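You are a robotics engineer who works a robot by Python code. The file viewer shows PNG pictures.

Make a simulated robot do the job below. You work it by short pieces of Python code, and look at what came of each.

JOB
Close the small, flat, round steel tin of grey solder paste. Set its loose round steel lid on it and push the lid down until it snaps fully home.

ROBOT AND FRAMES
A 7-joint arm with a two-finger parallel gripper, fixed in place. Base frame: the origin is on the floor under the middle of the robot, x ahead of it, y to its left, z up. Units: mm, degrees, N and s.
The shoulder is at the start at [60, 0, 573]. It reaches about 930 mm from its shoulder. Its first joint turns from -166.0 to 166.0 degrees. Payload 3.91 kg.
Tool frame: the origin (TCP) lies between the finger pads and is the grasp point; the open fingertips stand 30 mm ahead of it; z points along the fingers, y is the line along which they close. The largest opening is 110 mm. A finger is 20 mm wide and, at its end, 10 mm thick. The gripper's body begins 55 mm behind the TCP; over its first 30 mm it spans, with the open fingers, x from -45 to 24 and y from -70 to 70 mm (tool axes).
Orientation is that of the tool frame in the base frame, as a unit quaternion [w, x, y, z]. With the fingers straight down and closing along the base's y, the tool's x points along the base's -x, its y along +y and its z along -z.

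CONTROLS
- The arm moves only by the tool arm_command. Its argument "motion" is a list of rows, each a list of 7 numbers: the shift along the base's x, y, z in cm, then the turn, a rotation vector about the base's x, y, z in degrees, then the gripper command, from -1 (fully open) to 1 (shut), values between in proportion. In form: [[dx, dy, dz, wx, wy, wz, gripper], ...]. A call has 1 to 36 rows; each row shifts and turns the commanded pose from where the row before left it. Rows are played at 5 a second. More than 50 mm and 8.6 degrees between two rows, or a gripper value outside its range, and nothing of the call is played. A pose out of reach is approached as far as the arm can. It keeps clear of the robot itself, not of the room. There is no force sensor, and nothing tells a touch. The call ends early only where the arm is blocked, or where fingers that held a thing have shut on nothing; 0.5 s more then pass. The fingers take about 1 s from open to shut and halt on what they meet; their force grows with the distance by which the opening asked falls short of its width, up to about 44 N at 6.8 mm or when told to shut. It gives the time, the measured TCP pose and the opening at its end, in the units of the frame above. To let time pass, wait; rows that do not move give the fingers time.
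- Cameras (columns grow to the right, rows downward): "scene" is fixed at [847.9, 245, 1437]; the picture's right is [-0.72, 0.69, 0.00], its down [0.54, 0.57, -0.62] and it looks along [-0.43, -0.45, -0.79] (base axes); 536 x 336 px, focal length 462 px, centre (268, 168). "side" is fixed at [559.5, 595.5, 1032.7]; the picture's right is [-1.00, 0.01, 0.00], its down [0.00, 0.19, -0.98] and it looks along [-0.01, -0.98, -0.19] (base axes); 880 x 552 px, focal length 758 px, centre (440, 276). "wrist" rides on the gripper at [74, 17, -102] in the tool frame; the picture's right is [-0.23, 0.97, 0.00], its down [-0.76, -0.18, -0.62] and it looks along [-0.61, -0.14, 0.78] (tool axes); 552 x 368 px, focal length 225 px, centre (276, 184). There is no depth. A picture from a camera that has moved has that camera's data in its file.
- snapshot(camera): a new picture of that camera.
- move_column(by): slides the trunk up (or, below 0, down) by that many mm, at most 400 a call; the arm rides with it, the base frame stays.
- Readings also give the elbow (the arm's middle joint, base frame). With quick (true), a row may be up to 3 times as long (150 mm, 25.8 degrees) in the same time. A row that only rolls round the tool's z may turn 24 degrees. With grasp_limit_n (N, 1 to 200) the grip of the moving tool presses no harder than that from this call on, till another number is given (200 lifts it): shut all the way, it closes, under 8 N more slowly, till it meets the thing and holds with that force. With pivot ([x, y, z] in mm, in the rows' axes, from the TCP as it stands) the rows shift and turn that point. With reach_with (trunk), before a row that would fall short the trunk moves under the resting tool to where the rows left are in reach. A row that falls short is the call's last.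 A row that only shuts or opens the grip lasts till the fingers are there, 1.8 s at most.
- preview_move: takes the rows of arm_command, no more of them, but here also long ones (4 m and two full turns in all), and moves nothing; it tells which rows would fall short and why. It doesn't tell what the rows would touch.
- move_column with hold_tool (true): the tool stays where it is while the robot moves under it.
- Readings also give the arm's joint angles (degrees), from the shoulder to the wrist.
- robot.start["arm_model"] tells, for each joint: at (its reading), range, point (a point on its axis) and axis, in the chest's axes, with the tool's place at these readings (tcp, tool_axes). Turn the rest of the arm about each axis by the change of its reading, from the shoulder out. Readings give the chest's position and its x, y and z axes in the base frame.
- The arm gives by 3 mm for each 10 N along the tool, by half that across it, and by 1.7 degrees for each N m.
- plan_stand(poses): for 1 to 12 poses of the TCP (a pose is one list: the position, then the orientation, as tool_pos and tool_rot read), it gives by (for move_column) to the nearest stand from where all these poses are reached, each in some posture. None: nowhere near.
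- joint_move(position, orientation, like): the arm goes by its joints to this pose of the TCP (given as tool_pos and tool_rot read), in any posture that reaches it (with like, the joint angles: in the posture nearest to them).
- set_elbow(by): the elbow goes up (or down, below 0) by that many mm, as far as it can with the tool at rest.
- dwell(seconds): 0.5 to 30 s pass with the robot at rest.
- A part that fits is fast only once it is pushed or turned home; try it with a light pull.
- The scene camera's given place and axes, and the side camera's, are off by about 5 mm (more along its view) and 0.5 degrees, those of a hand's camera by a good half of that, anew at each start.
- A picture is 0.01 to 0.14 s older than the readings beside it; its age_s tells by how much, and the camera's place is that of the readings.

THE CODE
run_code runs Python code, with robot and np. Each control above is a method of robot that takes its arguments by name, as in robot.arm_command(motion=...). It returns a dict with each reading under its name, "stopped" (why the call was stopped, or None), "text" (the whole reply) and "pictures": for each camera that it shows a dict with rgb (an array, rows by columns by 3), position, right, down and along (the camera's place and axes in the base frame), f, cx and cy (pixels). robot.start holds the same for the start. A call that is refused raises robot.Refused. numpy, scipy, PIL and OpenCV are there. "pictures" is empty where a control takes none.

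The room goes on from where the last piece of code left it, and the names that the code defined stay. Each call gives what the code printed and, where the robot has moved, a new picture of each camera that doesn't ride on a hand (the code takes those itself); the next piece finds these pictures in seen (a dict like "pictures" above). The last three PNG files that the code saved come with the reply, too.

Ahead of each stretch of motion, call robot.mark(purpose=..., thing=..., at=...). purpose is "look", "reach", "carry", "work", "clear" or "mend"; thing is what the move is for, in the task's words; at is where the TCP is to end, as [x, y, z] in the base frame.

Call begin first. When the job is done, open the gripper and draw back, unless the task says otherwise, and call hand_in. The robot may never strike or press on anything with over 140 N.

Request:
begin()

```text
The code runs in /workdir/runs/start0.
t: 0.0
tool_pos: [369.3, -171.8, 920.5]
tool_rot: [-0.002, 0.0, 1.0, 0.0]
grip_width: 109.8
joint angles: [6.3, 3.1, -24.8, 62.3, 1.4, 114.9, -30.5]
elbow: [113.8, -20.0, 945.0]
trunk travel left (down, up): [-128.0, 62.0]
chest position: [-0.4, 0.2, 573.0]
chest axes: [[1.0, -0.0002, -0.001], [0.0002, 1.0, -0.0003], [0.001, 0.0003, 1.0]]
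at 0 s; pictures: scene, side
```

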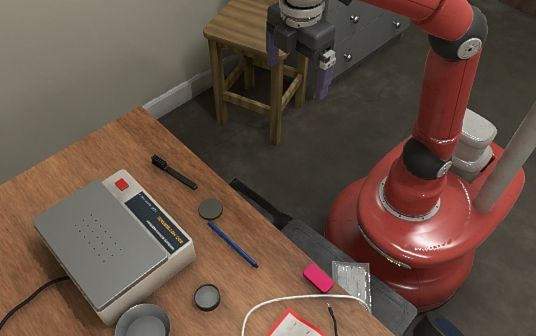

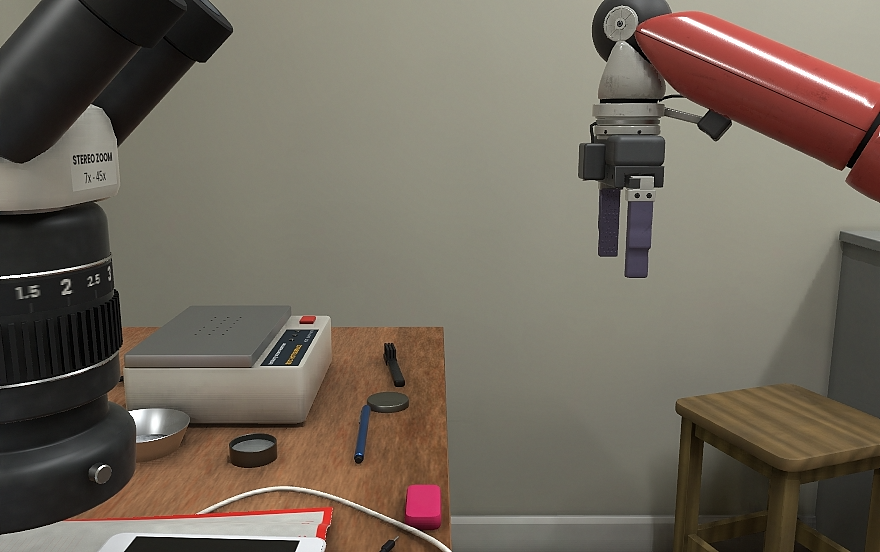

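```python
from PIL import Image
import cv2
print(robot.start.keys())
P=robot.start['pictures']
for k,v in P.items():
    print(k,{a:b for a,b in v.items() if a!='rgb'})
def crop(p,x0,y0,x1,y1,s,name):
    im=Image.fromarray(np.asarray(p['rgb']).astype(np.uint8)).crop((x0,y0,x1,y1)).resize(((x1-x0)*s,(y1-y0)*s),Image.BICUBIC); im.save(name)
crop(P['scene'],170,180,270,330,7,'a.png')
crop(P['side'],210,370,430,490,6,'b.png')
r=robot.snapshot(camera='wrist'); w=r['pictures']['wrist']
print({a:b for a,b in w.items() if a!='rgb'})
crop(w,0,0,552,368,2,'c.png')
print(robot.start['arm_model'])
```

```text
dict_keys(['stopped', 'text', 't', 'tool_pos', 'tool_rot', 'grip_width', 'joint angles', 'elbow', 'trunk travel left (down, up)', 'chest position', 'chest axes', 'pictures', 'arm_model'])
scene {'position': array([ 847.9,  245. , 1437. ]), 'right': array([-0.7245,  0.6893,  0.    ]), 'down': array([ 0.5413,  0.569 , -0.6191]), 'along': array([-0.4267, -0.4485, -0.7853]), 'f': 461.6, 'cx': 268.0, 'cy': 168.0, 'age_s': 0.05}
wrist {'position': array([ 296.5, -155.9, 1023. ]), 'right': array([ 0.2282,  0.9736, -0.001 ]), 'down': array([ 0.7628, -0.1781,  0.6217]), 'along': array([ 0.6051, -0.1427, -0.7832]), 'f': 225.3, 'cx': 276.0, 'cy': 184.0, 'age_s': 0.047}
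side {'position': array([ 559.5,  595.5, 1032.7]), 'right': array([-1.    ,  0.0058,  0.    ]), 'down': array([ 0.0011,  0.1909, -0.9816]), 'along': array([-0.0057, -0.9816, -0.1909]), 'f': 758.3, 'cx': 440.0, 'cy': 276.0, 'age_s': 0.028}
{'position': array([ 296.5, -155.9, 1023. ]), 'right': array([ 0.2282,  0.9736, -0.001 ]), 'down': array([ 0.7628, -0.1781,  0.6217]), 'along': array([ 0.6051, -0.1427, -0.7832]), 'f': 225.3, 'cx': 276.0, 'cy': 184.0, 'age_s': 0.047}
{'at': [6.32, 3.08, -24.8, 62.26, 1.4, 114.93, -30.5], 'range': [[-164.0, 164.0], [-84.0, 118.0], [-147.0, 147.0], [2.0, 147.0], [-164.0, 164.0], [-115.0, 115.0], [-172.0, 172.0]], 'point': [[59.6, -0.1, -167.2], [59.4, -0.2, 0.3], [65.3, -0.9, 112.4], [111.6, -22.2, 372.3], [184.5, -64.1, 453.5], [368.1, -172.3, 552.7], [368.1, -172.3, 482.7]], 'axis': [[0.001, 0.0003, -1.0], [0.1101, 0.9939, 0.0004], [0.0524, -0.0062, 0.9986], [0.5163, 0.8561, -0.0217], [0.7809, -0.4602, 0.4223], [0.5076, 0.8616, 0.0003], [0.001, -0.0002, -1.0]], 'slides': [False, False, False, False, False, False, False], 'tcp': [368.3, -172.3, 347.7], 'tool_axes': [[-1.0, 0.0001, -0.001], [0.0001, 1.0, -0.0002], [0.001, -0.0002, -1.0]]}
at 0 s; pictures: a.png, b.png, c.png
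```

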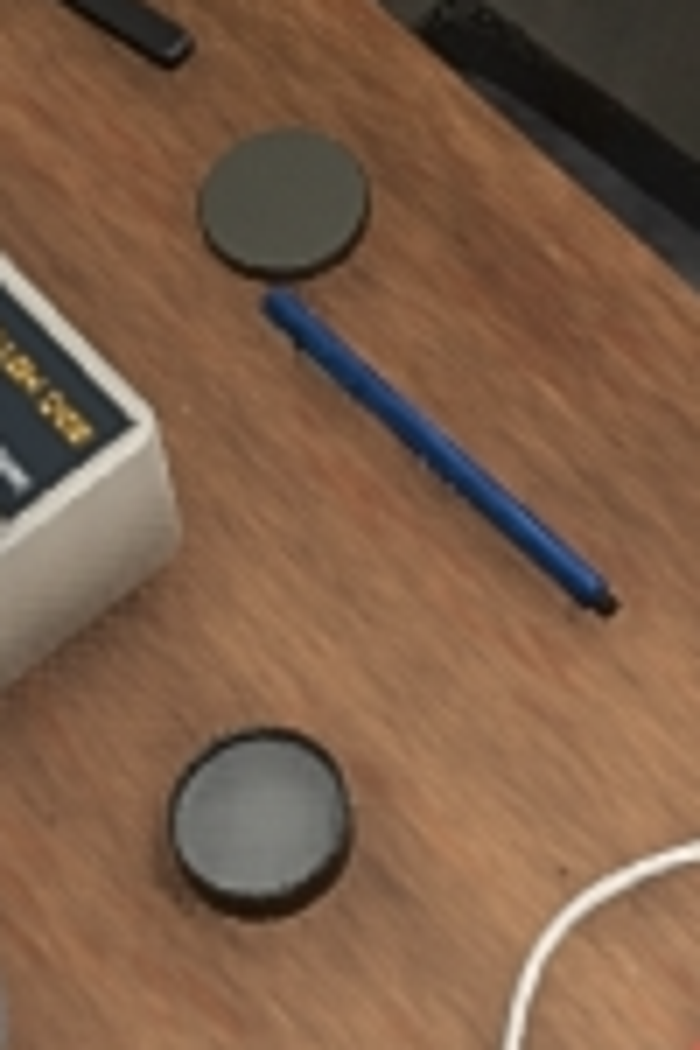

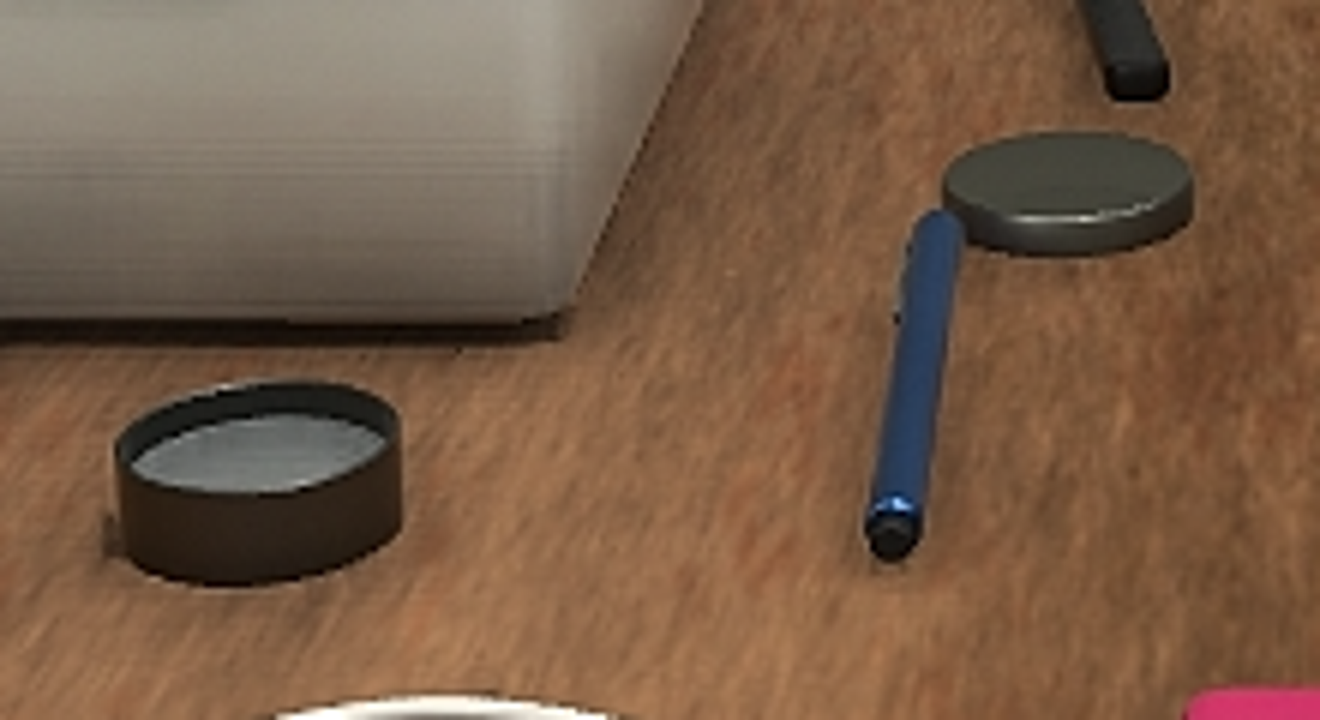

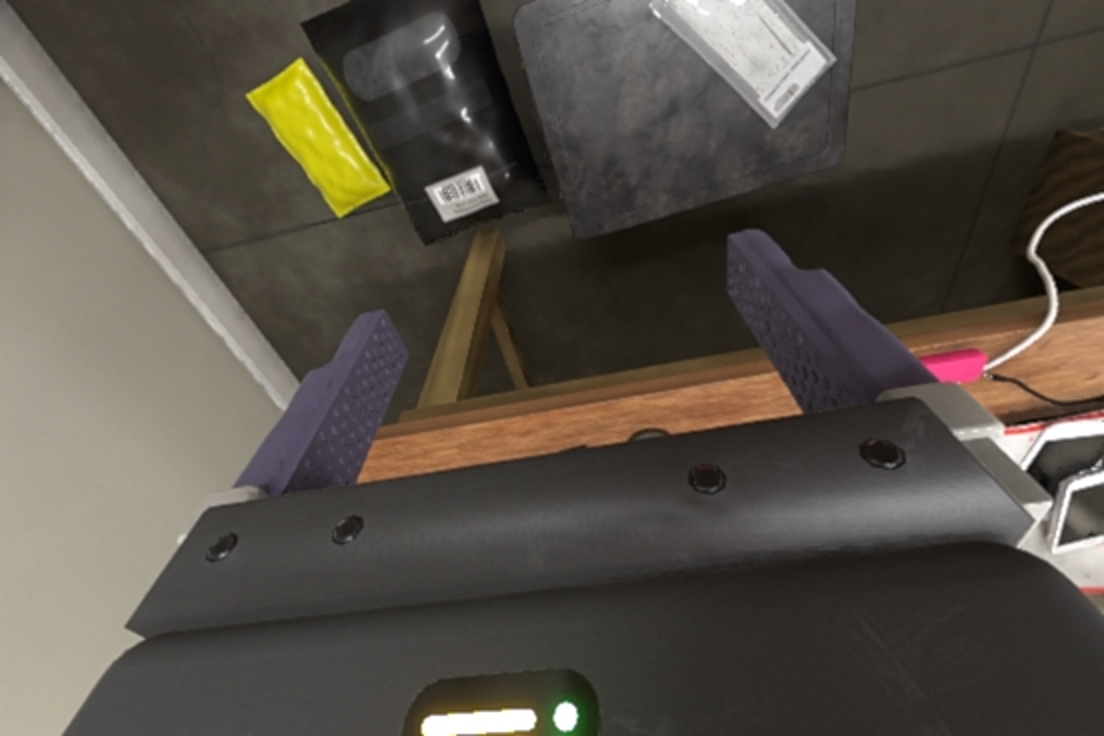

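```python
def ray(p,u,v):
    d=np.array(p['along'])+np.array(p['right'])*(u-p['cx'])/p['f']+np.array(p['down'])*(v-p['cy'])/p['f']
    return np.array(p['position'],float),d/np.linalg.norm(d)
def tri(*obs):
    A=np.zeros((3,3));b=np.zeros(3);R=[]
    for p,u,v in obs:
        o,d=ray(p,u,v);M=np.eye(3)-np.outer(d,d);A+=M;b+=M@o;R.append((M,o))
    x=np.linalg.solve(A,b)
    return x,[np.linalg.norm(M@(x-o)) for M,o in R]
def proj(p,X):
    d=np.asarray(X,float)-p['position'];z=d@p['along']
    return np.stack([p['cx']+p['f']*(d@p['right'])/z,p['cy']+p['f']*(d@p['down'])/z],-1)
def onz(p,u,v,z):
    o,d=ray(p,u,v);return o+d*(z-o[2])/d[2]
S,D=P['scene'],P['side']
sc=lambda u,v:(S,170+u/7,180+v/7); sd=lambda u,v:(D,210+u/6,370+v/6)
for n,a,b in [('lid',sc(283,199),sd(1068,177)),('tin',sc(260,815),sd(258,437)),('pentip',sc(612,606),sd(890,545)),('penend',sc(272,300),sd(940,222)),('brush',sc(178,52),sd(1138,78))]:
    x,e=tri(a,b);print(n,x.round(1),np.round(e,1),'depth side',(x-D['position'])@D['along'],'depth scene',(x-S['position'])@S['along'])
```

```text
lid [ 611.2 -148.8  756.8] [2.6 2.6] depth side 783.0181977323907 depth scene 811.7992552058904
tin [719.6 -23.4 764.4] [1.5 1.5] depth side 657.8380339862148 depth scene 703.3305369358609
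pentip [627.  -11.  753.2] [1.4 1.4] depth side 648.3661987656902 depth scene 746.1017526462808
penend [ 631.5 -128.   756.5] [2.8 2.8] depth side 762.5148886351608 depth scene 793.9892679788564
brush [ 601.7 -203.8  755.7] [2.6 2.6] depth side 837.2152579534331 depth scene 841.3863653469705
at 0 s; pictures: none, as the robot has not moved
```

```python
from scipy.spatial.transform import Rotation as Rot
R0=np.diag([-1.,1,-1])
def Rt(lean,yaw): return Rot.from_euler('z',yaw,degrees=True).as_matrix()@Rot.from_euler('y',-lean,degrees=True).as_matrix()@R0
def q_of(R):
    x,y,z,w=Rot.from_matrix(R).as_quat();return [float(w),float(x),float(y),float(z)]
def R_of(q): return Rot.from_quat([q[1],q[2],q[3],q[0]]).as_matrix()
print(Rt(15,0).round(2))
for lean in [0,5,8,10,12,15,20]:
    R=Rt(lean,0)
    for zt in [760,790]:
        p=np.array([720,-23,zt])-30*R[:,2]
        try:
            r=robot.plan_stand(poses=[list(map(float,p))+q_of(R)]);print(lean,zt,r['text'])
        except Exception as e: print(lean,zt,e)
crop(D,570,130,740,290,6,'a.png')
crop(S,250,0,360,110,8,'b.png')
print(onz(D,303,427,750),onz(D,452,520,750),onz(D,443,327,750),onz(S,143,107,750))
```

```text
[[-0.97  0.    0.26]
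 [ 0.    1.    0.  ]
 [-0.26  0.   -0.97]]
0 760 by: None
0 790 by: None
5 760 by: None
5 790 by: None
8 760 by: None
8 790 by: None
10 760 by: None
10 790 by: None
12 760 by: None
12 790 by: None
15 760 by: None
15 790 by: None
20 760 by: None
20 790 by: None
[687.68213625 -95.67956169 750.        ] [547.6894452   82.21685548 750.        ] [ 548.95618373 -470.45101929  750.        ] [ 552.93874876 -448.70588427  750.        ]
at 0 s; pictures: scene, side, a.png, b.png
```

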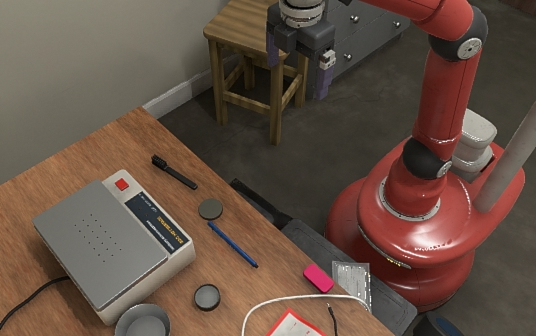

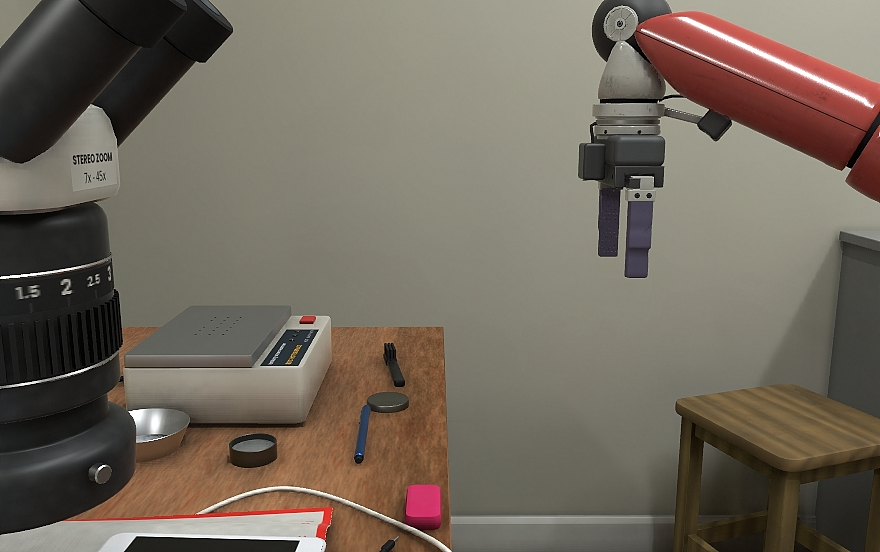

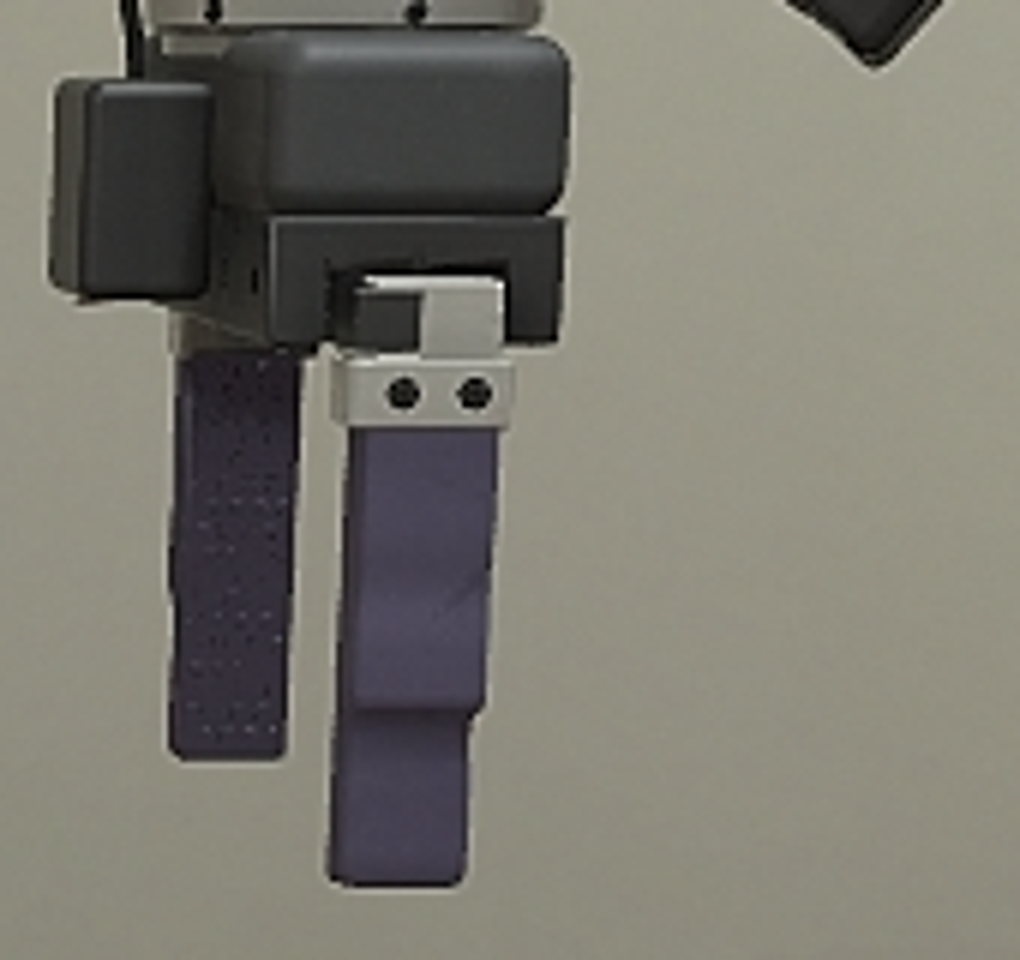

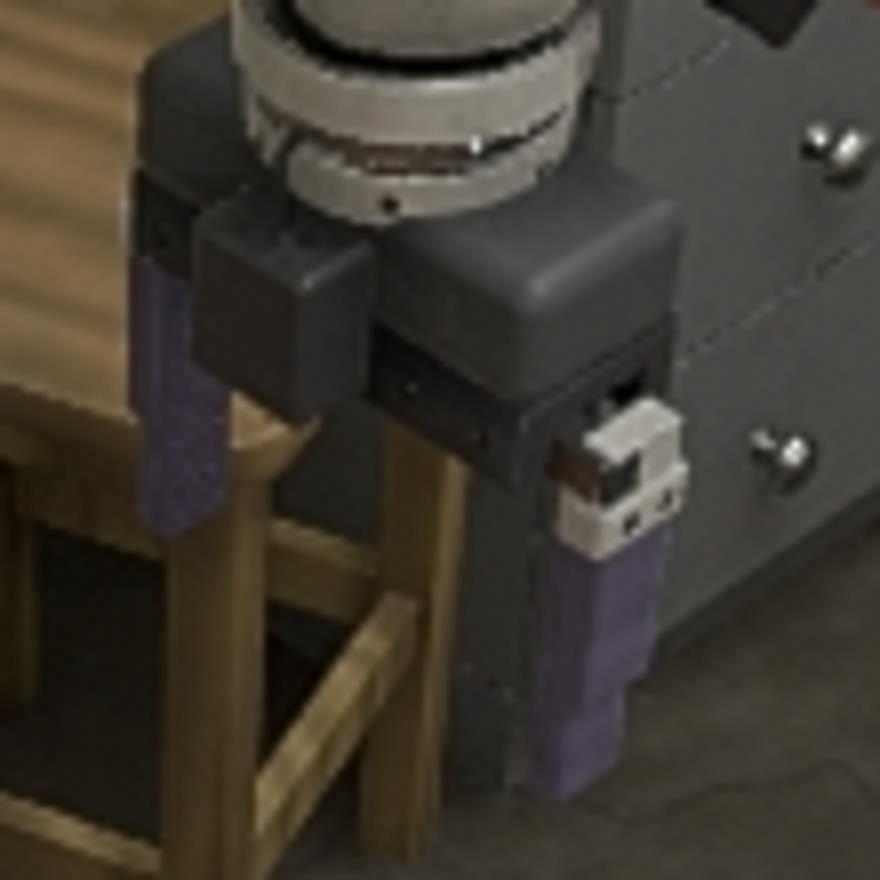

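```python
st=robot.start
p0=np.array(st['tool_pos']);Rs=R_of(st['tool_rot'])
def longrow(p0,R0_,p1,R1,g=-1):
    return [*((np.array(p1)-p0)/10),*Rot.from_matrix(R1@R0_.T).as_rotvec(degrees=True),g]
for lean in [0,10,15,20,25,30,40]:
    R=Rt(lean,0)
    for nm,c in [('tin',[720,-23,762]),('lid',[611,-149,753])]:
        p=np.array(c)-30*R[:,2]
        r=robot.plan_stand(poses=[list(map(float,p))+q_of(R)]);print(lean,nm,r['text'])
        r=robot.preview_move(motion=[list(map(float,longrow(p0,Rs,p,R)))]);print('   ',r['text'])
```

```text
0 tin by: None
    would fall short: row 1 (row 1: joint 6 at its end (1 is at the shoulder); short by 125.0 mm and 1.0 degrees; no clear posture reaches the last pose from here; with reach_with the robot looks for a place from which the rows are in reach)
0 lid by: None
    every row is in reach
10 tin by: None
    would fall short: row 1 (row 1: joint 6 at its end (1 is at the shoulder); short by 54.0 mm and 1.0 degrees; the last pose is in reach with the trunk moved by 50.0 mm; with reach_with the robot looks for a place from which the rows are in reach)
10 lid by: 0.0
    every row is in reach
15 tin by: None
    would fall short: row 1 (row 1: the arm is stretched; short by 8.0 mm and 0.0 degrees; the last pose is in reach with the trunk moved by 50.0 mm; with reach_with the robot looks for a place from which the rows are in reach)
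15 lid by: 0.0
    every row is in reach
20 tin by: None
    every row is in reach
20 lid by: 0.0
    every row is in reach
25 tin by: None
    every row is in reach
25 lid by: 0.0
    every row is in reach
30 tin by: 0.0
    every row is in reach
30 lid by: 0.0
    every row is in reach
40 tin by: 0.0
    every row is in reach
40 lid by: 0.0
    every row is in reach
at 0 s; pictures: scene, side
```

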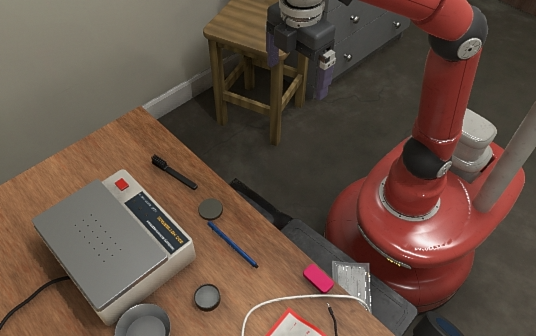

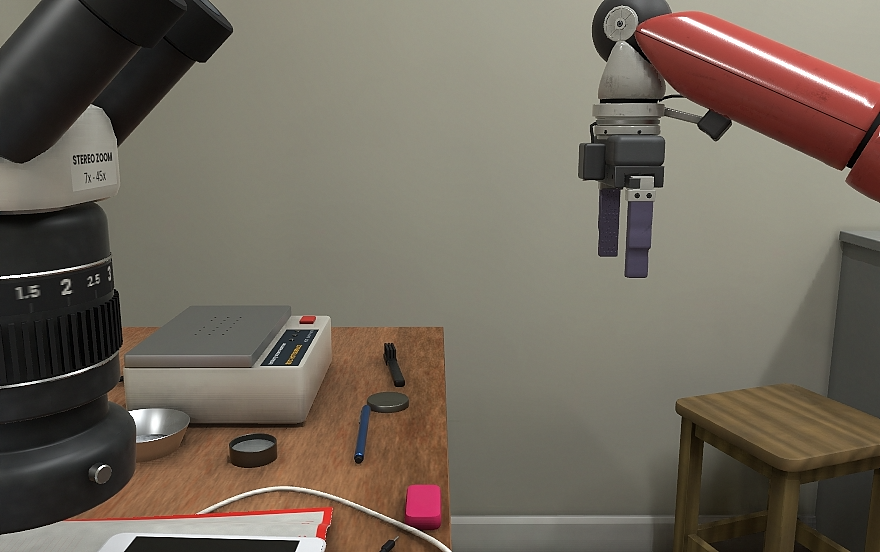

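```python
LOG=[dict(pos=p0.copy(),R=Rs.copy(),w=st['grip_width'],scene=S,side=D,wrist=P['wrist'])]
def show(r):
    print({k:r.get(k) for k in ['stopped','t','tool_pos','tool_rot','grip_width','joint angles','chest position','trunk travel left (down, up)']})
def g_of(w): return float(np.clip(1-w/55.,-1,1))
Rl=Rt(15,20); Rtin=Rt(15,0)
GP=np.array([4.,0,30.])   # point of the tool that goes over the lid's centre
pre=np.array([611,-149,750+42.])-Rl@GP
robot.mark(purpose='reach',thing='round steel lid',at=pre.round(1).tolist())
r=robot.move_column(by=60,hold_tool=True);show(r)
cp=np.array(r['tool_pos'],float);cR=R_of(r['tool_rot']);cg=-1.
lg=np.array([611,-149,752.])-Rl@GP
th=np.array([720,-23,795.])-Rtin@GP
tl=np.array([720,-23,750.])-Rtin@GP
rows=[longrow(cp,cR,pre,Rl),longrow(pre,Rl,lg,Rl),longrow(lg,Rl,pre,Rl),longrow(pre,Rl,th,Rtin),longrow(th,Rtin,tl,Rtin)]
print(robot.preview_move(motion=[list(map(float,x)) for x in rows])['text'])
```

```text
{'stopped': None, 't': 1.6, 'tool_pos': [369.1, -171.9, 920.4], 'tool_rot': [-0.002, 0.0, 1.0, -0.001], 'grip_width': 109.8, 'joint angles': [5.4, -2.0, -22.6, 78.5, -0.8, 103.3, -28.2], 'chest position': [-0.2, 0.7, 632.9], 'trunk travel left (down, up)': [-188.0, 2.0]}
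every row is in reach
at 2 s; pictures: scene, side
```

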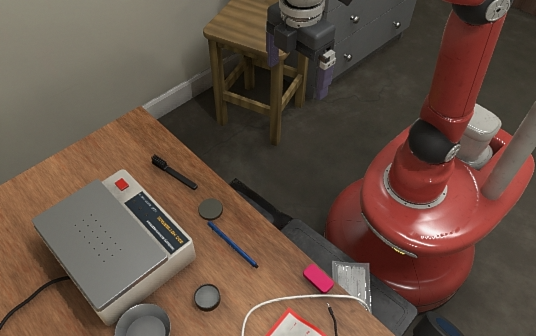

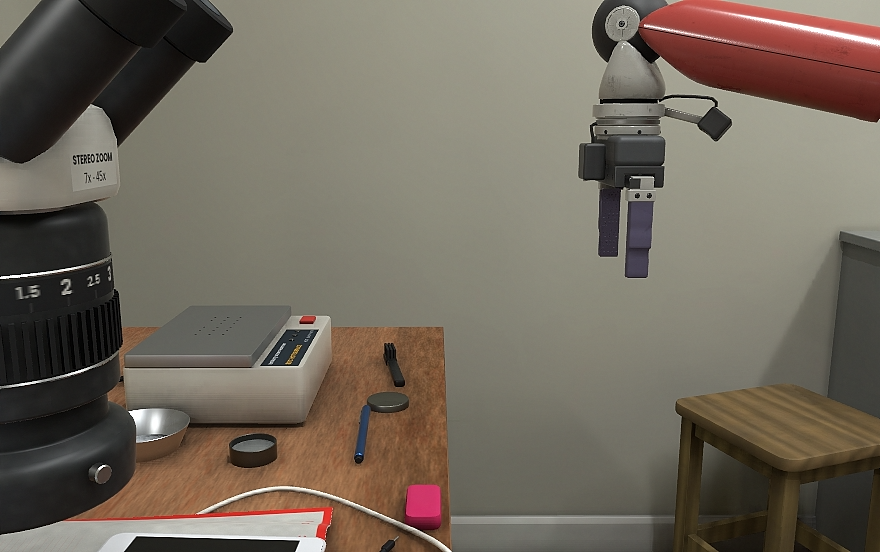

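```python
def plan(p1,R1,g1,n,ctrl=(),ease=True):
    pts=[cp]+[np.array(c,float) for c in ctrl]+[np.array(p1,float)]
    rv=Rot.from_matrix(R1@cR.T).as_rotvec(degrees=True)
    def bez(s):
        q=list(pts)
        while len(q)>1: q=[(1-s)*a+s*b for a,b in zip(q[:-1],q[1:])]
        return q[0]
    ts=np.linspace(0,1,n+1); ss=(3*ts**2-2*ts**3) if ease else ts
    return [[*map(float,(bez(b)-bez(a))/10),*map(float,rv*(b-a)),float(cg+(g1-cg)*b)] for a,b in zip(ss[:-1],ss[1:])]
def go(p1,R1,g1,n,ctrl=(),ease=True,**kw):
    global cp,cR,cg
    rows=plan(p1,R1,g1,n,ctrl,ease)
    r=robot.arm_command(motion=rows,**kw)
    cp=np.array(p1,float);cR=R1.copy();cg=g1
    show(r);print('cmd',cp.round(1),'err',(np.array(r['tool_pos'])-cp).round(1),'rot err',Rot.from_matrix(R_of(r['tool_rot'])@cR.T).as_rotvec(degrees=True).round(2))
    return r
def rec(r):
    e=dict(pos=np.array(r['tool_pos'],float),R=R_of(r['tool_rot']),w=r['grip_width'])
    for c in ['wrist','side','scene']: e[c]=robot.snapshot(camera=c)['pictures'][c]
    LOG.append(e);print('LOG',len(LOG)-1);return e
r=go(pre,Rl,g_of(60),14,ctrl=[pre+[-35,-5,75]])
e=rec(r)
crop(e['wrist'],0,0,552,368,2,'c.png')
crop(e['side'],330,300,460,430,8,'a.png')
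crop(e['scene'],160,140,260,240,8,'b.png')
```

```text
{'stopped': None, 't': 5.4, 'tool_pos': [608.0, -151.9, 823.0], 'tool_rot': [0.129, -0.173, 0.976, 0.023], 'grip_width': 60.2, 'joint angles': [8.8, 23.4, -16.0, 63.8, 16.6, 82.5, -43.5], 'chest position': [1.1, -0.8, 632.7], 'trunk travel left (down, up)': [-188.0, 2.0]}
cmd [ 607.3 -150.3  822. ] err [ 0.7 -1.6  1. ] rot err [ 0.04 -0.05  0.1 ]
LOG 1
at 5 s; pictures: scene, side, c.png, a.png, b.png
```

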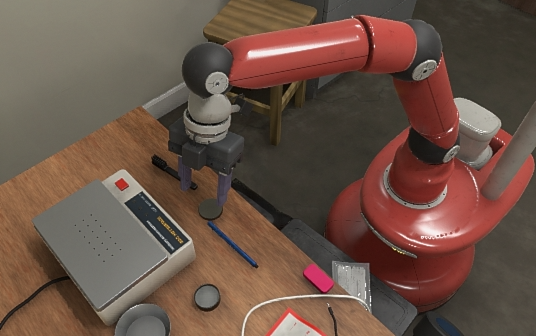

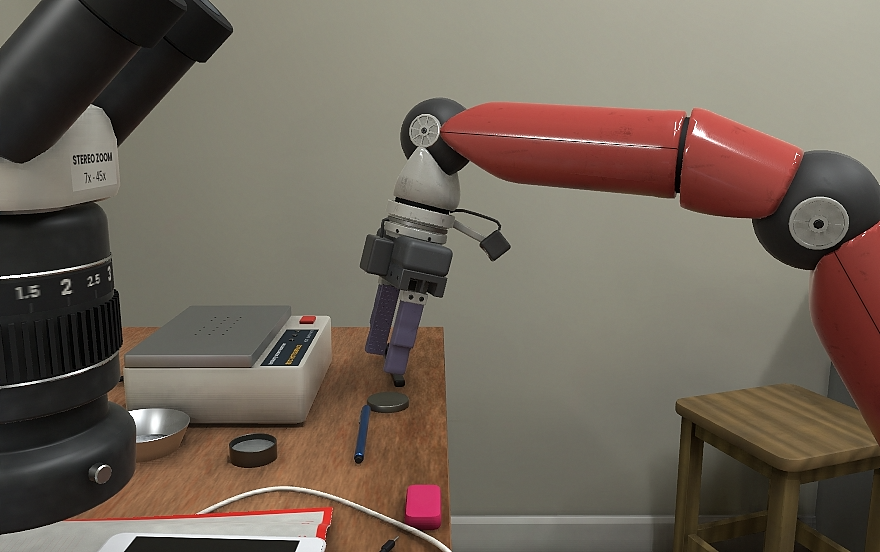

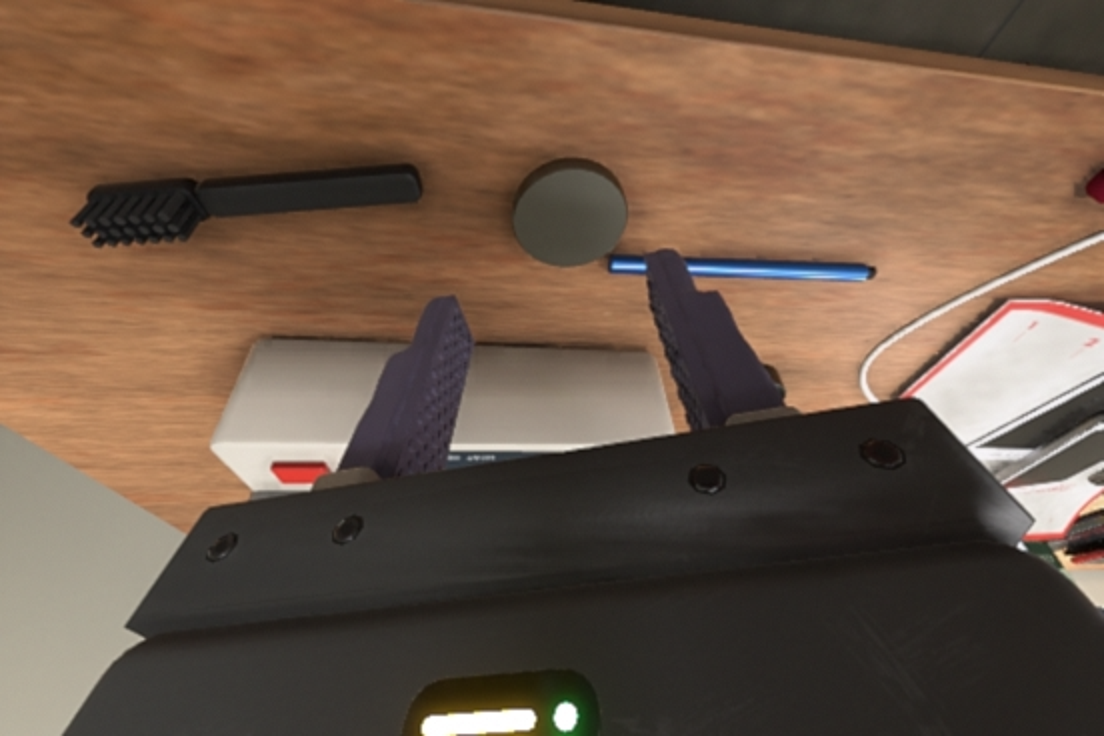

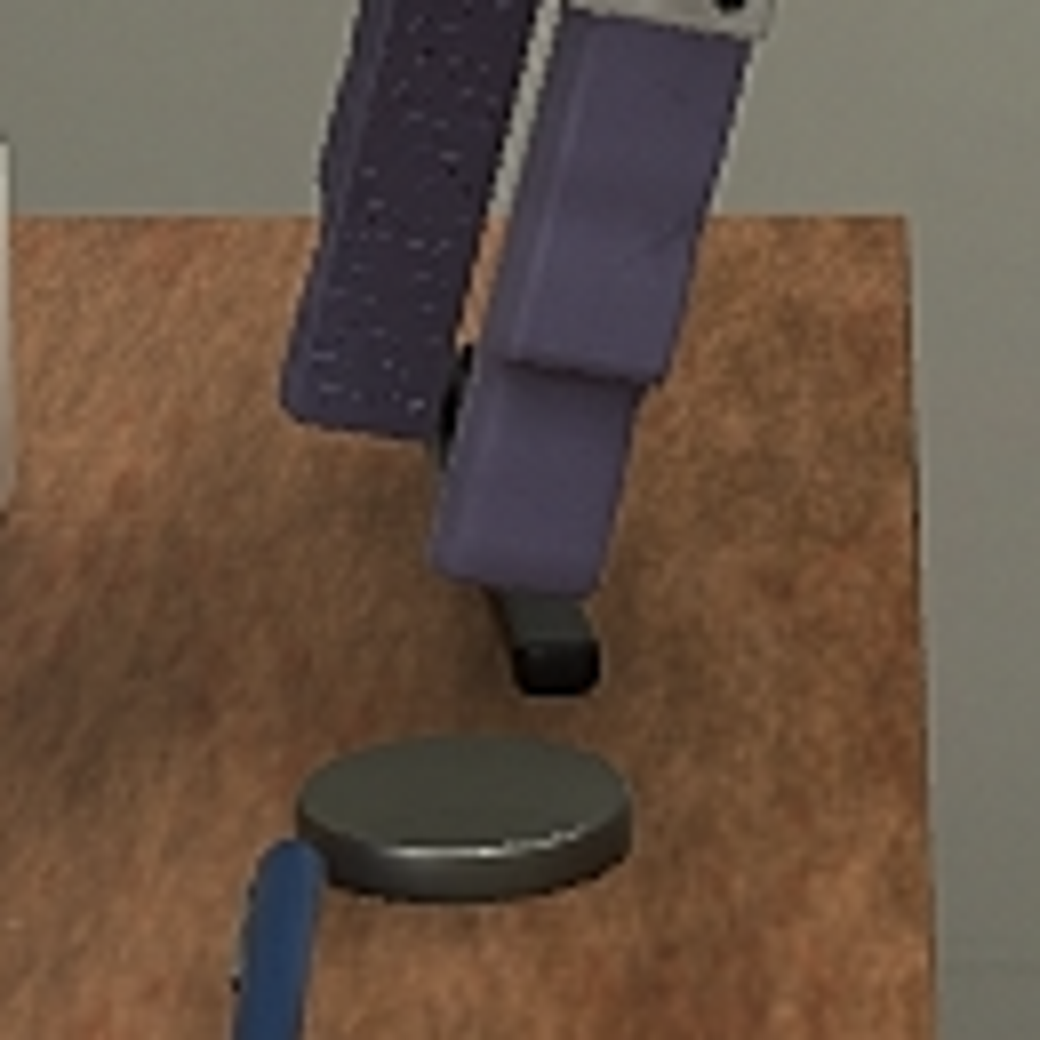

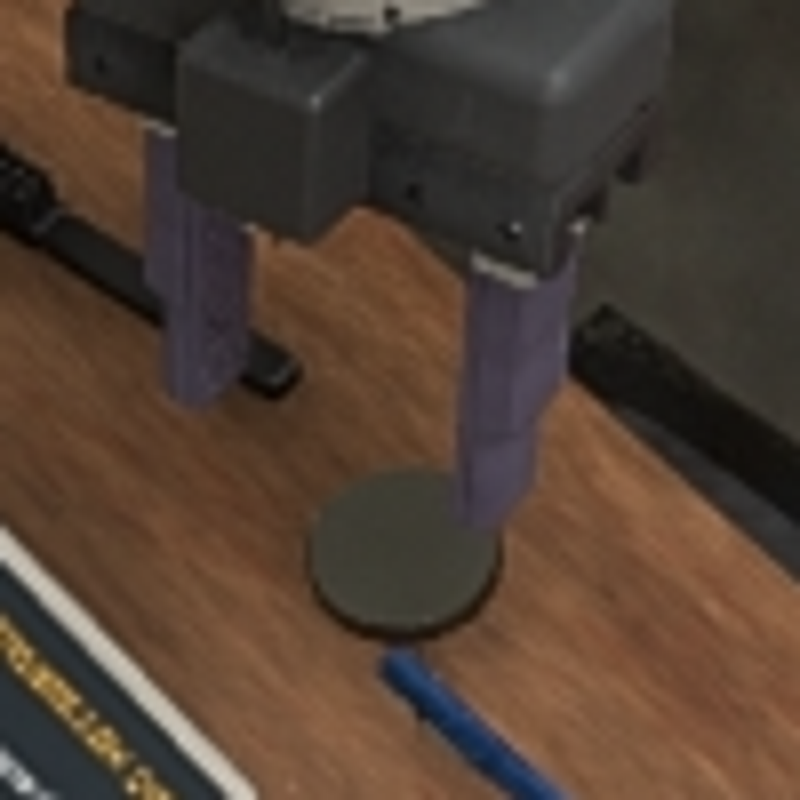

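```python
from PIL import ImageDraw
def finger_lines(pos,R,w,th=10,z0=5,z1=30):
    L=[]
    for s in (1,-1):
        c=[(x,s*y) for x,y in [(-10,w/2),(10,w/2),(10,w/2+th),(-10,w/2+th)]]
        L.append(np.array([[*a,z1] for a in c+c[:1]]))
        for a in c: L.append(np.array([[*a,z0],[*a,z1]]))
    return [pos+l@R.T for l in L]
def circ(c,r,R=np.eye(3),n=73):
    a=np.linspace(0,2*np.pi,n);return np.asarray(c)+np.stack([r*np.cos(a),r*np.sin(a),0*a],1)@R.T
def over(p,box,s,lines,name=None,gam=1.0,pts=None):
    x0,y0,x1,y1=box
    a=(255*(np.asarray(p['rgb'])/255.)**gam).astype(np.uint8)
    im=Image.fromarray(a).crop(box).resize(((x1-x0)*s,(y1-y0)*s),Image.BICUBIC);d=ImageDraw.Draw(im)
    for l in lines:
        uv=(proj(p,l)-[x0,y0])*s;d.line([tuple(x) for x in uv],fill=(0,255,0),width=1)
    if pts is not None:
        for u in (np.asarray(pts)-[x0,y0])*s: d.ellipse([u[0]-1.5,u[1]-1.5,u[0]+1.5,u[1]+1.5],fill=(255,255,0))
    if name: im.save(name)
    return im
def hcat(ims,name):
    W=sum(i.width for i in ims);H=max(i.height for i in ims);o=Image.new('RGB',(W,H));x=0
    for i in ims:o.paste(i,(x,0));x+=i.width
    o.save(name)
e=LOG[1]
L=finger_lines(e['pos'],e['R'],e['w'])+[circ([611.2,-148.8,756.8],21.6),circ([611.2,-148.8,750],21.6)]
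over(e['wrist'],(185,65,375,200),6,L,'c.png',0.7)
hcat([over(e['side'],(355,330,420,420),9,L,gam=.7),over(e['scene'],(170,165,240,230),9,L,gam=.7)],'a.png')
e=LOG[0];L=finger_lines(e['pos'],e['R'],e['w'])
hcat([over(e['side'],(590,220,660,290),8,L,gam=.7),over(e['scene'],(260,40,340,110),8,L,gam=.7)],'b.png')
```

```text
at 5 s; pictures: c.png, a.png, b.png
```

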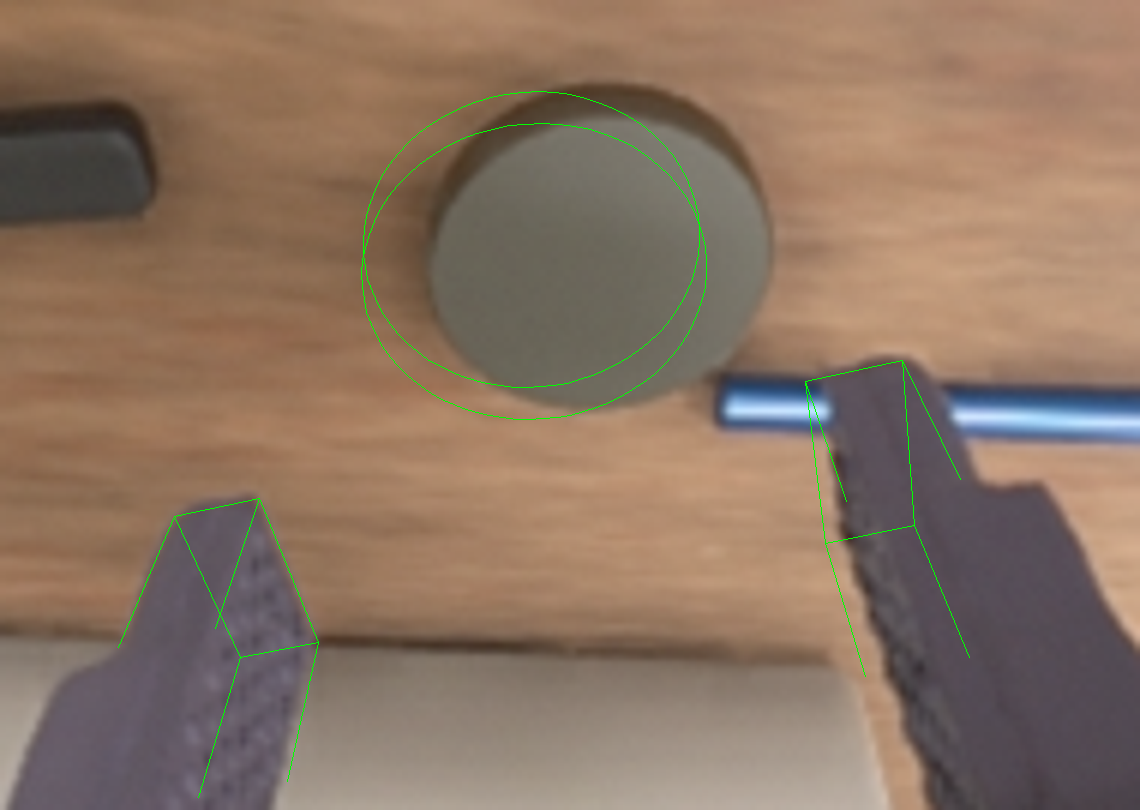

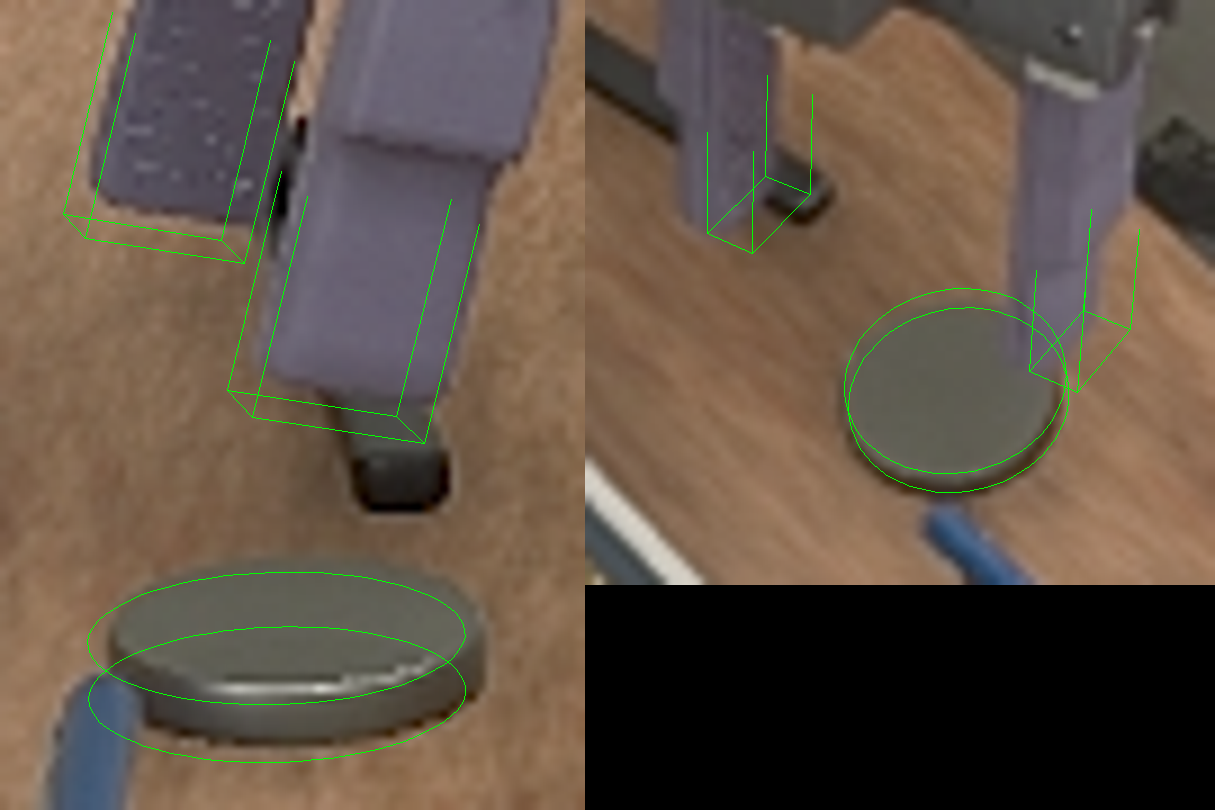

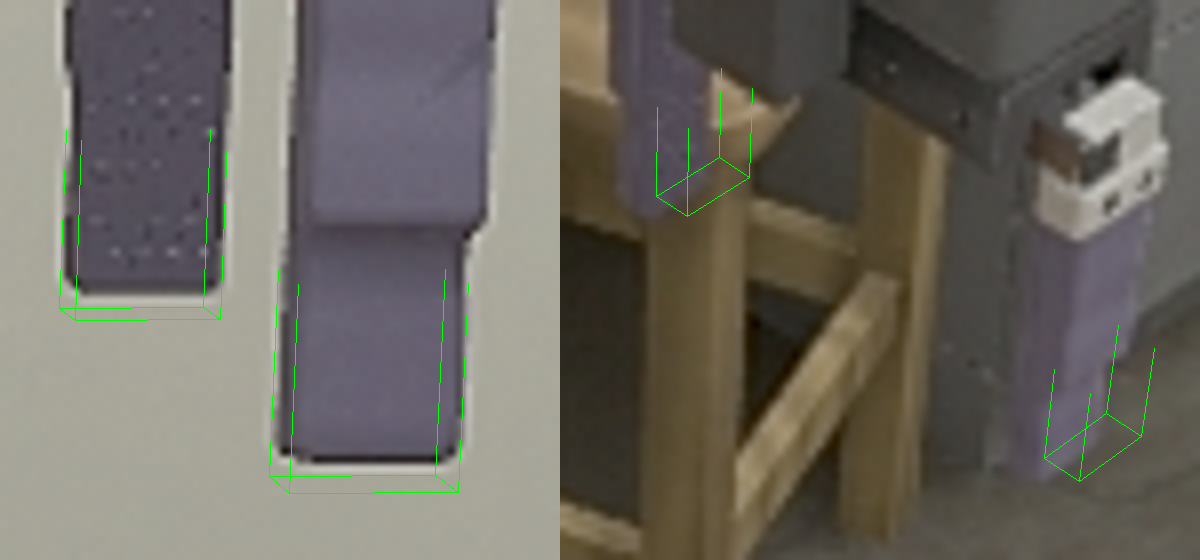

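```python
from scipy.spatial import ConvexHull
from scipy.ndimage import map_coordinates, gaussian_filter
from scipy.optimize import least_squares
def camfix(p,d):
    M=np.stack([p['right'],p['down'],p['along']],1).astype(float)
    U,_,Vt=np.linalg.svd(M);M=U@Vt
    M2=M@Rot.from_rotvec(d[3:6],degrees=True).as_matrix()
    q=dict(p);q['position']=np.array(p['position'])+M@d[:3];q['right'],q['down'],q['along']=M2.T;return q
_i=np.arange(120)+.5;_ph=np.arccos(1-2*_i/120);_t=np.pi*(1+5**.5)*_i
SPH=np.stack([np.cos(_t)*np.sin(_ph),np.sin(_t)*np.sin(_ph),np.cos(_ph)],1)
def finger_pts(e,s,f):
    hw,th,rr,dy=f;w=e['w']/2+dy
    c=np.array([[x,s*y,z] for x in(-hw+rr,hw-rr) for y in (w+rr,w+th-rr) for z in (-20,30-rr)])
    return e['pos']+(c[:,None]+rr*SPH[None]).reshape(-1,3)@e['R'].T
def cyl_pts(c,r,h,ch=0,R=np.eye(3)):
    c=np.asarray(c,float);L=[circ(c,r,R,91)]
    for a in (0,30,60,90) if ch else (0,):
        L.append(circ(c+R[:,2]*(h-ch+ch*np.sin(np.radians(a))),r-ch+ch*np.cos(np.radians(a)),R,91))
    return np.vstack(L)
def sdist(uv,pts):
    eq=ConvexHull(uv).equations;return (pts@eq[:,:2].T+eq[:,2]).max(1)
def edges(p,uv,rng=2.0,step=1.0,thr=12):
    H=ConvexHull(uv);V=uv[H.vertices];V=np.vstack([V,V[:1]])
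    sl=np.r_[0,np.cumsum(np.linalg.norm(np.diff(V,axis=0),axis=1))]
    f=lambda s:np.stack([np.interp(s%sl[-1],sl,V[:,0]),np.interp(s%sl[-1],sl,V[:,1])],-1)
    s=np.arange(0,sl[-1],step);C=f(s);T=f(s+.5)-f(s-.5);T/=np.linalg.norm(T,axis=1)[:,None];N=np.stack([T[:,1],-T[:,0]],1)
    img=np.asarray(p['rgb'],float);ts=np.arange(-rng-.5,rng+.51,.1);prof=0
    for o in(-.8,0,.8):
        Q=C[:,None]+N[:,None]*ts[None,:,None]+o*T[:,None]-.5
        prof=prof+np.stack([map_coordinates(img[...,k],[Q[...,1],Q[...,0]],order=3,mode='nearest') for k in range(3)],-1)/3
    g=np.linalg.norm(prof[:,10:]-prof[:,:-10],axis=2);tt=ts[5:-5];k=g.argmax(1)
    ok=(g.max(1)>thr)&(k>0)&(k<len(tt)-1)
    return (C+N*tt[k][:,None])[ok]
X=dict(side=np.array([0,0,0,-.27,-.2,0.]),scene=np.array([0,0,0,-.18,.46,0.]),wrist=np.array([-.5,.3,0,0,0,0.]),fing=np.array([10,10,2.,0]),lid=np.array([612,-140.5,21.5,6.5]),tin=np.array([721,-17,20.3,14.5]),tz=np.array([750.]))
def cam(X,i,c): return camfix(LOG[i][c],X[c])
# first guesses from hand-picked points
W1=cam(X,1,'wrist');Sx=cam(X,0,'scene');Dx=cam(X,0,'side')
print(tri((Sx,*sc(283,199)[1:]),(Dx,*sd(1068,177)[1:]),(W1,185+600/6,65+262/6)))
print(tri((Dx,*sd(1068,177)[1:]),(W1,185+600/6,65+262/6)))
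print(tri((Sx,*sc(260,815)[1:]),(Dx,*sd(258,437)[1:])))
```

```text
(array([ 610.13796484, -141.56091531,  755.68100664]), [np.float64(0.3706466471664829), np.float64(1.52413368425919), np.float64(1.7114443765988465)])
(array([ 609.87257312, -141.54267319,  755.89554729]), [np.float64(1.6019422541660708), np.float64(1.6019422541659851)])
(array([718.77935605, -16.75588188, 764.60296582]), [np.float64(0.3745435414948473), np.float64(0.37454354149499125)])
at 5 s; pictures: none, as the robot has not moved
```

```python
X['lid'][:2]=[611,-141.5];X['tin'][:2]=[719,-17];X['tz'][0]=749.5;X['wrist']=np.array([-.8,1.3,0,0,0,0.])
def model(X,i,o):
    e=LOG[i]
    if o=='f+':return finger_pts(e,1,X['fing'])
    if o=='f-':return finger_pts(e,-1,X['fing'])
    if o=='lid':return cyl_pts([*X['lid'][:2],X['tz'][0]],X['lid'][2],X['lid'][3],.8)
    if o=='tin':return cyl_pts([*X['tin'][:2],X['tz'][0]],X['tin'][2],X['tin'][3])
OBS={}
def addobs(i,c,o,excl=(),boxes=(),rng=2.0,zmin=8):
    p=cam(X,i,c);pts=edges(p,proj(p,model(X,i,o)),rng)
    if o[0]=='f':
        e=LOG[i];M=model(X,i,o);Mt=(M-e['pos'])@e['R'];Mt[:,2]=np.maximum(Mt[:,2],zmin+3)
        uv2=proj(p,e['pos']+Mt@e['R'].T);d2=sdist(uv2,pts);d1=sdist(proj(p,M),pts);pts=pts[np.abs(d2-d1)<.3]
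    for x in excl: pts=pts[sdist(proj(p,model(X,i,x)),pts)>2.5]
    for b in boxes: pts=pts[~((pts[:,0]>b[0])&(pts[:,0]<b[2])&(pts[:,1]>b[1])&(pts[:,1]<b[3]))]
    OBS[(i,c,o)]=pts
def collect():
    for c in('side','scene','wrist'):
        addobs(0,c,'f+');addobs(0,c,'f-',['f+'])
        bx={'side':[(384,341,390,360)],'scene':[(188,180,200,192)],'wrist':[(300,125,360,141)]}[c]
        addobs(1,c,'f+',boxes=bx);addobs(1,c,'f-',['f+'],boxes=bx)
    addobs(0,'side','lid',boxes=[(355,403,373,420)]);addobs(0,'scene','lid');addobs(1,'wrist','lid',boxes=[(298,122,315,140)],rng=3)
    addobs(0,'side','tin');addobs(0,'scene','tin')
PRI=dict(side=(np.zeros(6),np.array([4,4,8,.4,.4,.4])),scene=(np.zeros(6),np.array([4,4,8,.4,.4,.4])),wrist=(np.zeros(6),np.array([2,2,3,.3,.3,.3])),fing=(np.array([10,10,2,0]),np.array([.3,.5,.7,.3])))
TIES=[[(0,'scene',170+617/7,180+609/7),(0,'side',210+890/6,370+547/6),(1,'wrist',876/2,272/2)]]
def fit(keys=None):
    global X
    keys=keys or list(X);x0=np.concatenate([X[k] for k in keys])
    def un(x):
        Y=dict(X);j=0
        for k in keys:Y[k]=x[j:j+len(X[k])];j+=len(X[k])
        return Y
    def res(x):
        Y=un(x);r=[]
        for (i,c,o),pts in OBS.items():
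            if len(pts): r.append(sdist(proj(cam(Y,i,c),model(Y,i,o)),pts)/.9)
        r=[np.sign(a)*.45*np.sqrt(np.log1p((a/.45)**2)) for a in r]
        for T in TIES:
            x_,_=tri(*[(cam(Y,i,c),u,v) for i,c,u,v in T])
            for i,c,u,v in T:r.append((proj(cam(Y,i,c),x_)-[u,v])/.7)
        for k,(m,s) in PRI.items():r.append((Y[k]-m)/s)
        return np.concatenate(r)
    def jac(x):
        r0=res(x);return np.stack([(res(x+1e-3*np.eye(len(x))[k])-r0)/1e-3 for k in range(len(x))],1)
    s=least_squares(res,x0,jac,max_nfev=25);X=un(s.x);sd_=un(np.sqrt(np.diag(np.linalg.pinv(s.jac.T@s.jac))))
    for k in keys:print(k,X[k].round(2),'+-',sd_[k].round(2))
collect();fit();collect();fit()
for (i,c,o),pts in OBS.items():
    d=sdist(proj(cam(X,i,c),model(X,i,o)),pts);print(i,c,o,len(d),np.median(d).round(2),d.std().round(2))
def view(i,c,box,s,objs,gam=.7,pts=True):
    p=cam(X,i,c);L=[]
    for o in objs:
        M=model(X,i,o);v=ConvexHull(proj(p,M)).vertices;L.append(M[np.r_[v,v[:1]]])
    pp=[OBS[(i,c,o)] for o in objs if (i,c,o) in OBS]
    return over(p,box,s,L,None,gam,np.vstack(pp) if pp and pts else None)
view(1,'wrist',(185,65,375,200),6,['f+','f-','lid']).save('c.png')
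hcat([view(1,'side',(355,330,420,420),9,['f+','f-','lid']),view(1,'scene',(170,165,240,230),9,['f+','f-','lid'])],'a.png')
hcat([view(0,'side',(220,420,290,480),10,['tin']),view(0,'scene',(185,275,230,320),12,['tin'])],'b.png')
```

```text
side [-2.32  2.44 -3.14 -0.05  0.03  0.01] +- [2.09 1.37 1.33 0.1  0.15 0.06]
scene [  2.65   0.29 -12.93  -0.04   0.36  -0.08] +- [2.89 2.95 1.65 0.2  0.2  0.09]
wrist [-0.22  1.    1.34 -0.04 -0.15  0.11] +- [0.63 0.63 0.61 0.22 0.22 0.16]
fing [10.2  10.06  1.88  0.4 ] +- [0.17 0.3  0.42 0.16]
lid [ 610.65 -141.07   21.52    7.21] +- [0.2  0.2  0.13 0.29]
tin [719.02 -15.65  19.76  13.78] +- [0.36 0.56 0.14 0.25]
tz [750.72] +- [0.3]
side [-2.61  2.42 -5.39 -0.04  0.07  0.08] +- [1.43 1.24 0.6  0.09 0.1  0.05]
scene [  2.12   0.31 -14.16  -0.05   0.41  -0.03] +- [2.85 3.06 1.4  0.21 0.2  0.09]
wrist [-0.08  0.9   1.45 -0.05 -0.22  0.08] +- [0.61 0.63 0.61 0.22 0.22 0.15]
fing [10.26 10.24  2.    0.4 ] +- [0.13 0.29 0.39 0.15]
lid [ 610.72 -141.11   21.52    7.28] +- [0.2  0.2  0.13 0.28]
tin [719.45 -15.51  19.75  13.95] +- [0.31 0.55 0.14 0.25]
tz [750.52] +- [0.28]
0 side f+ 62 0.03 0.16
0 side f- 52 0.09 0.14
1 side f+ 51 -0.05 0.48
1 side f- 40 0.04 0.16
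0 scene f+ 19 0.14 0.22
0 scene f- 26 0.02 0.44
1 scene f+ 23 -0.02 0.7
1 scene f- 19 -0.19 0.57
0 wrist f+ 5 1.75 0.27
0 wrist f- 34 -0.04 0.46
1 wrist f+ 37 -0.06 0.24
1 wrist f- 74 -0.02 0.41
0 side lid 96 0.01 0.13
0 scene lid 69 -0.06 0.23
1 wrist lid 161 -0.03 0.51
0 side tin 139 0.07 0.22
0 scene tin 82 -0.29 0.58
at 5 s; pictures: c.png, a.png, b.png
```

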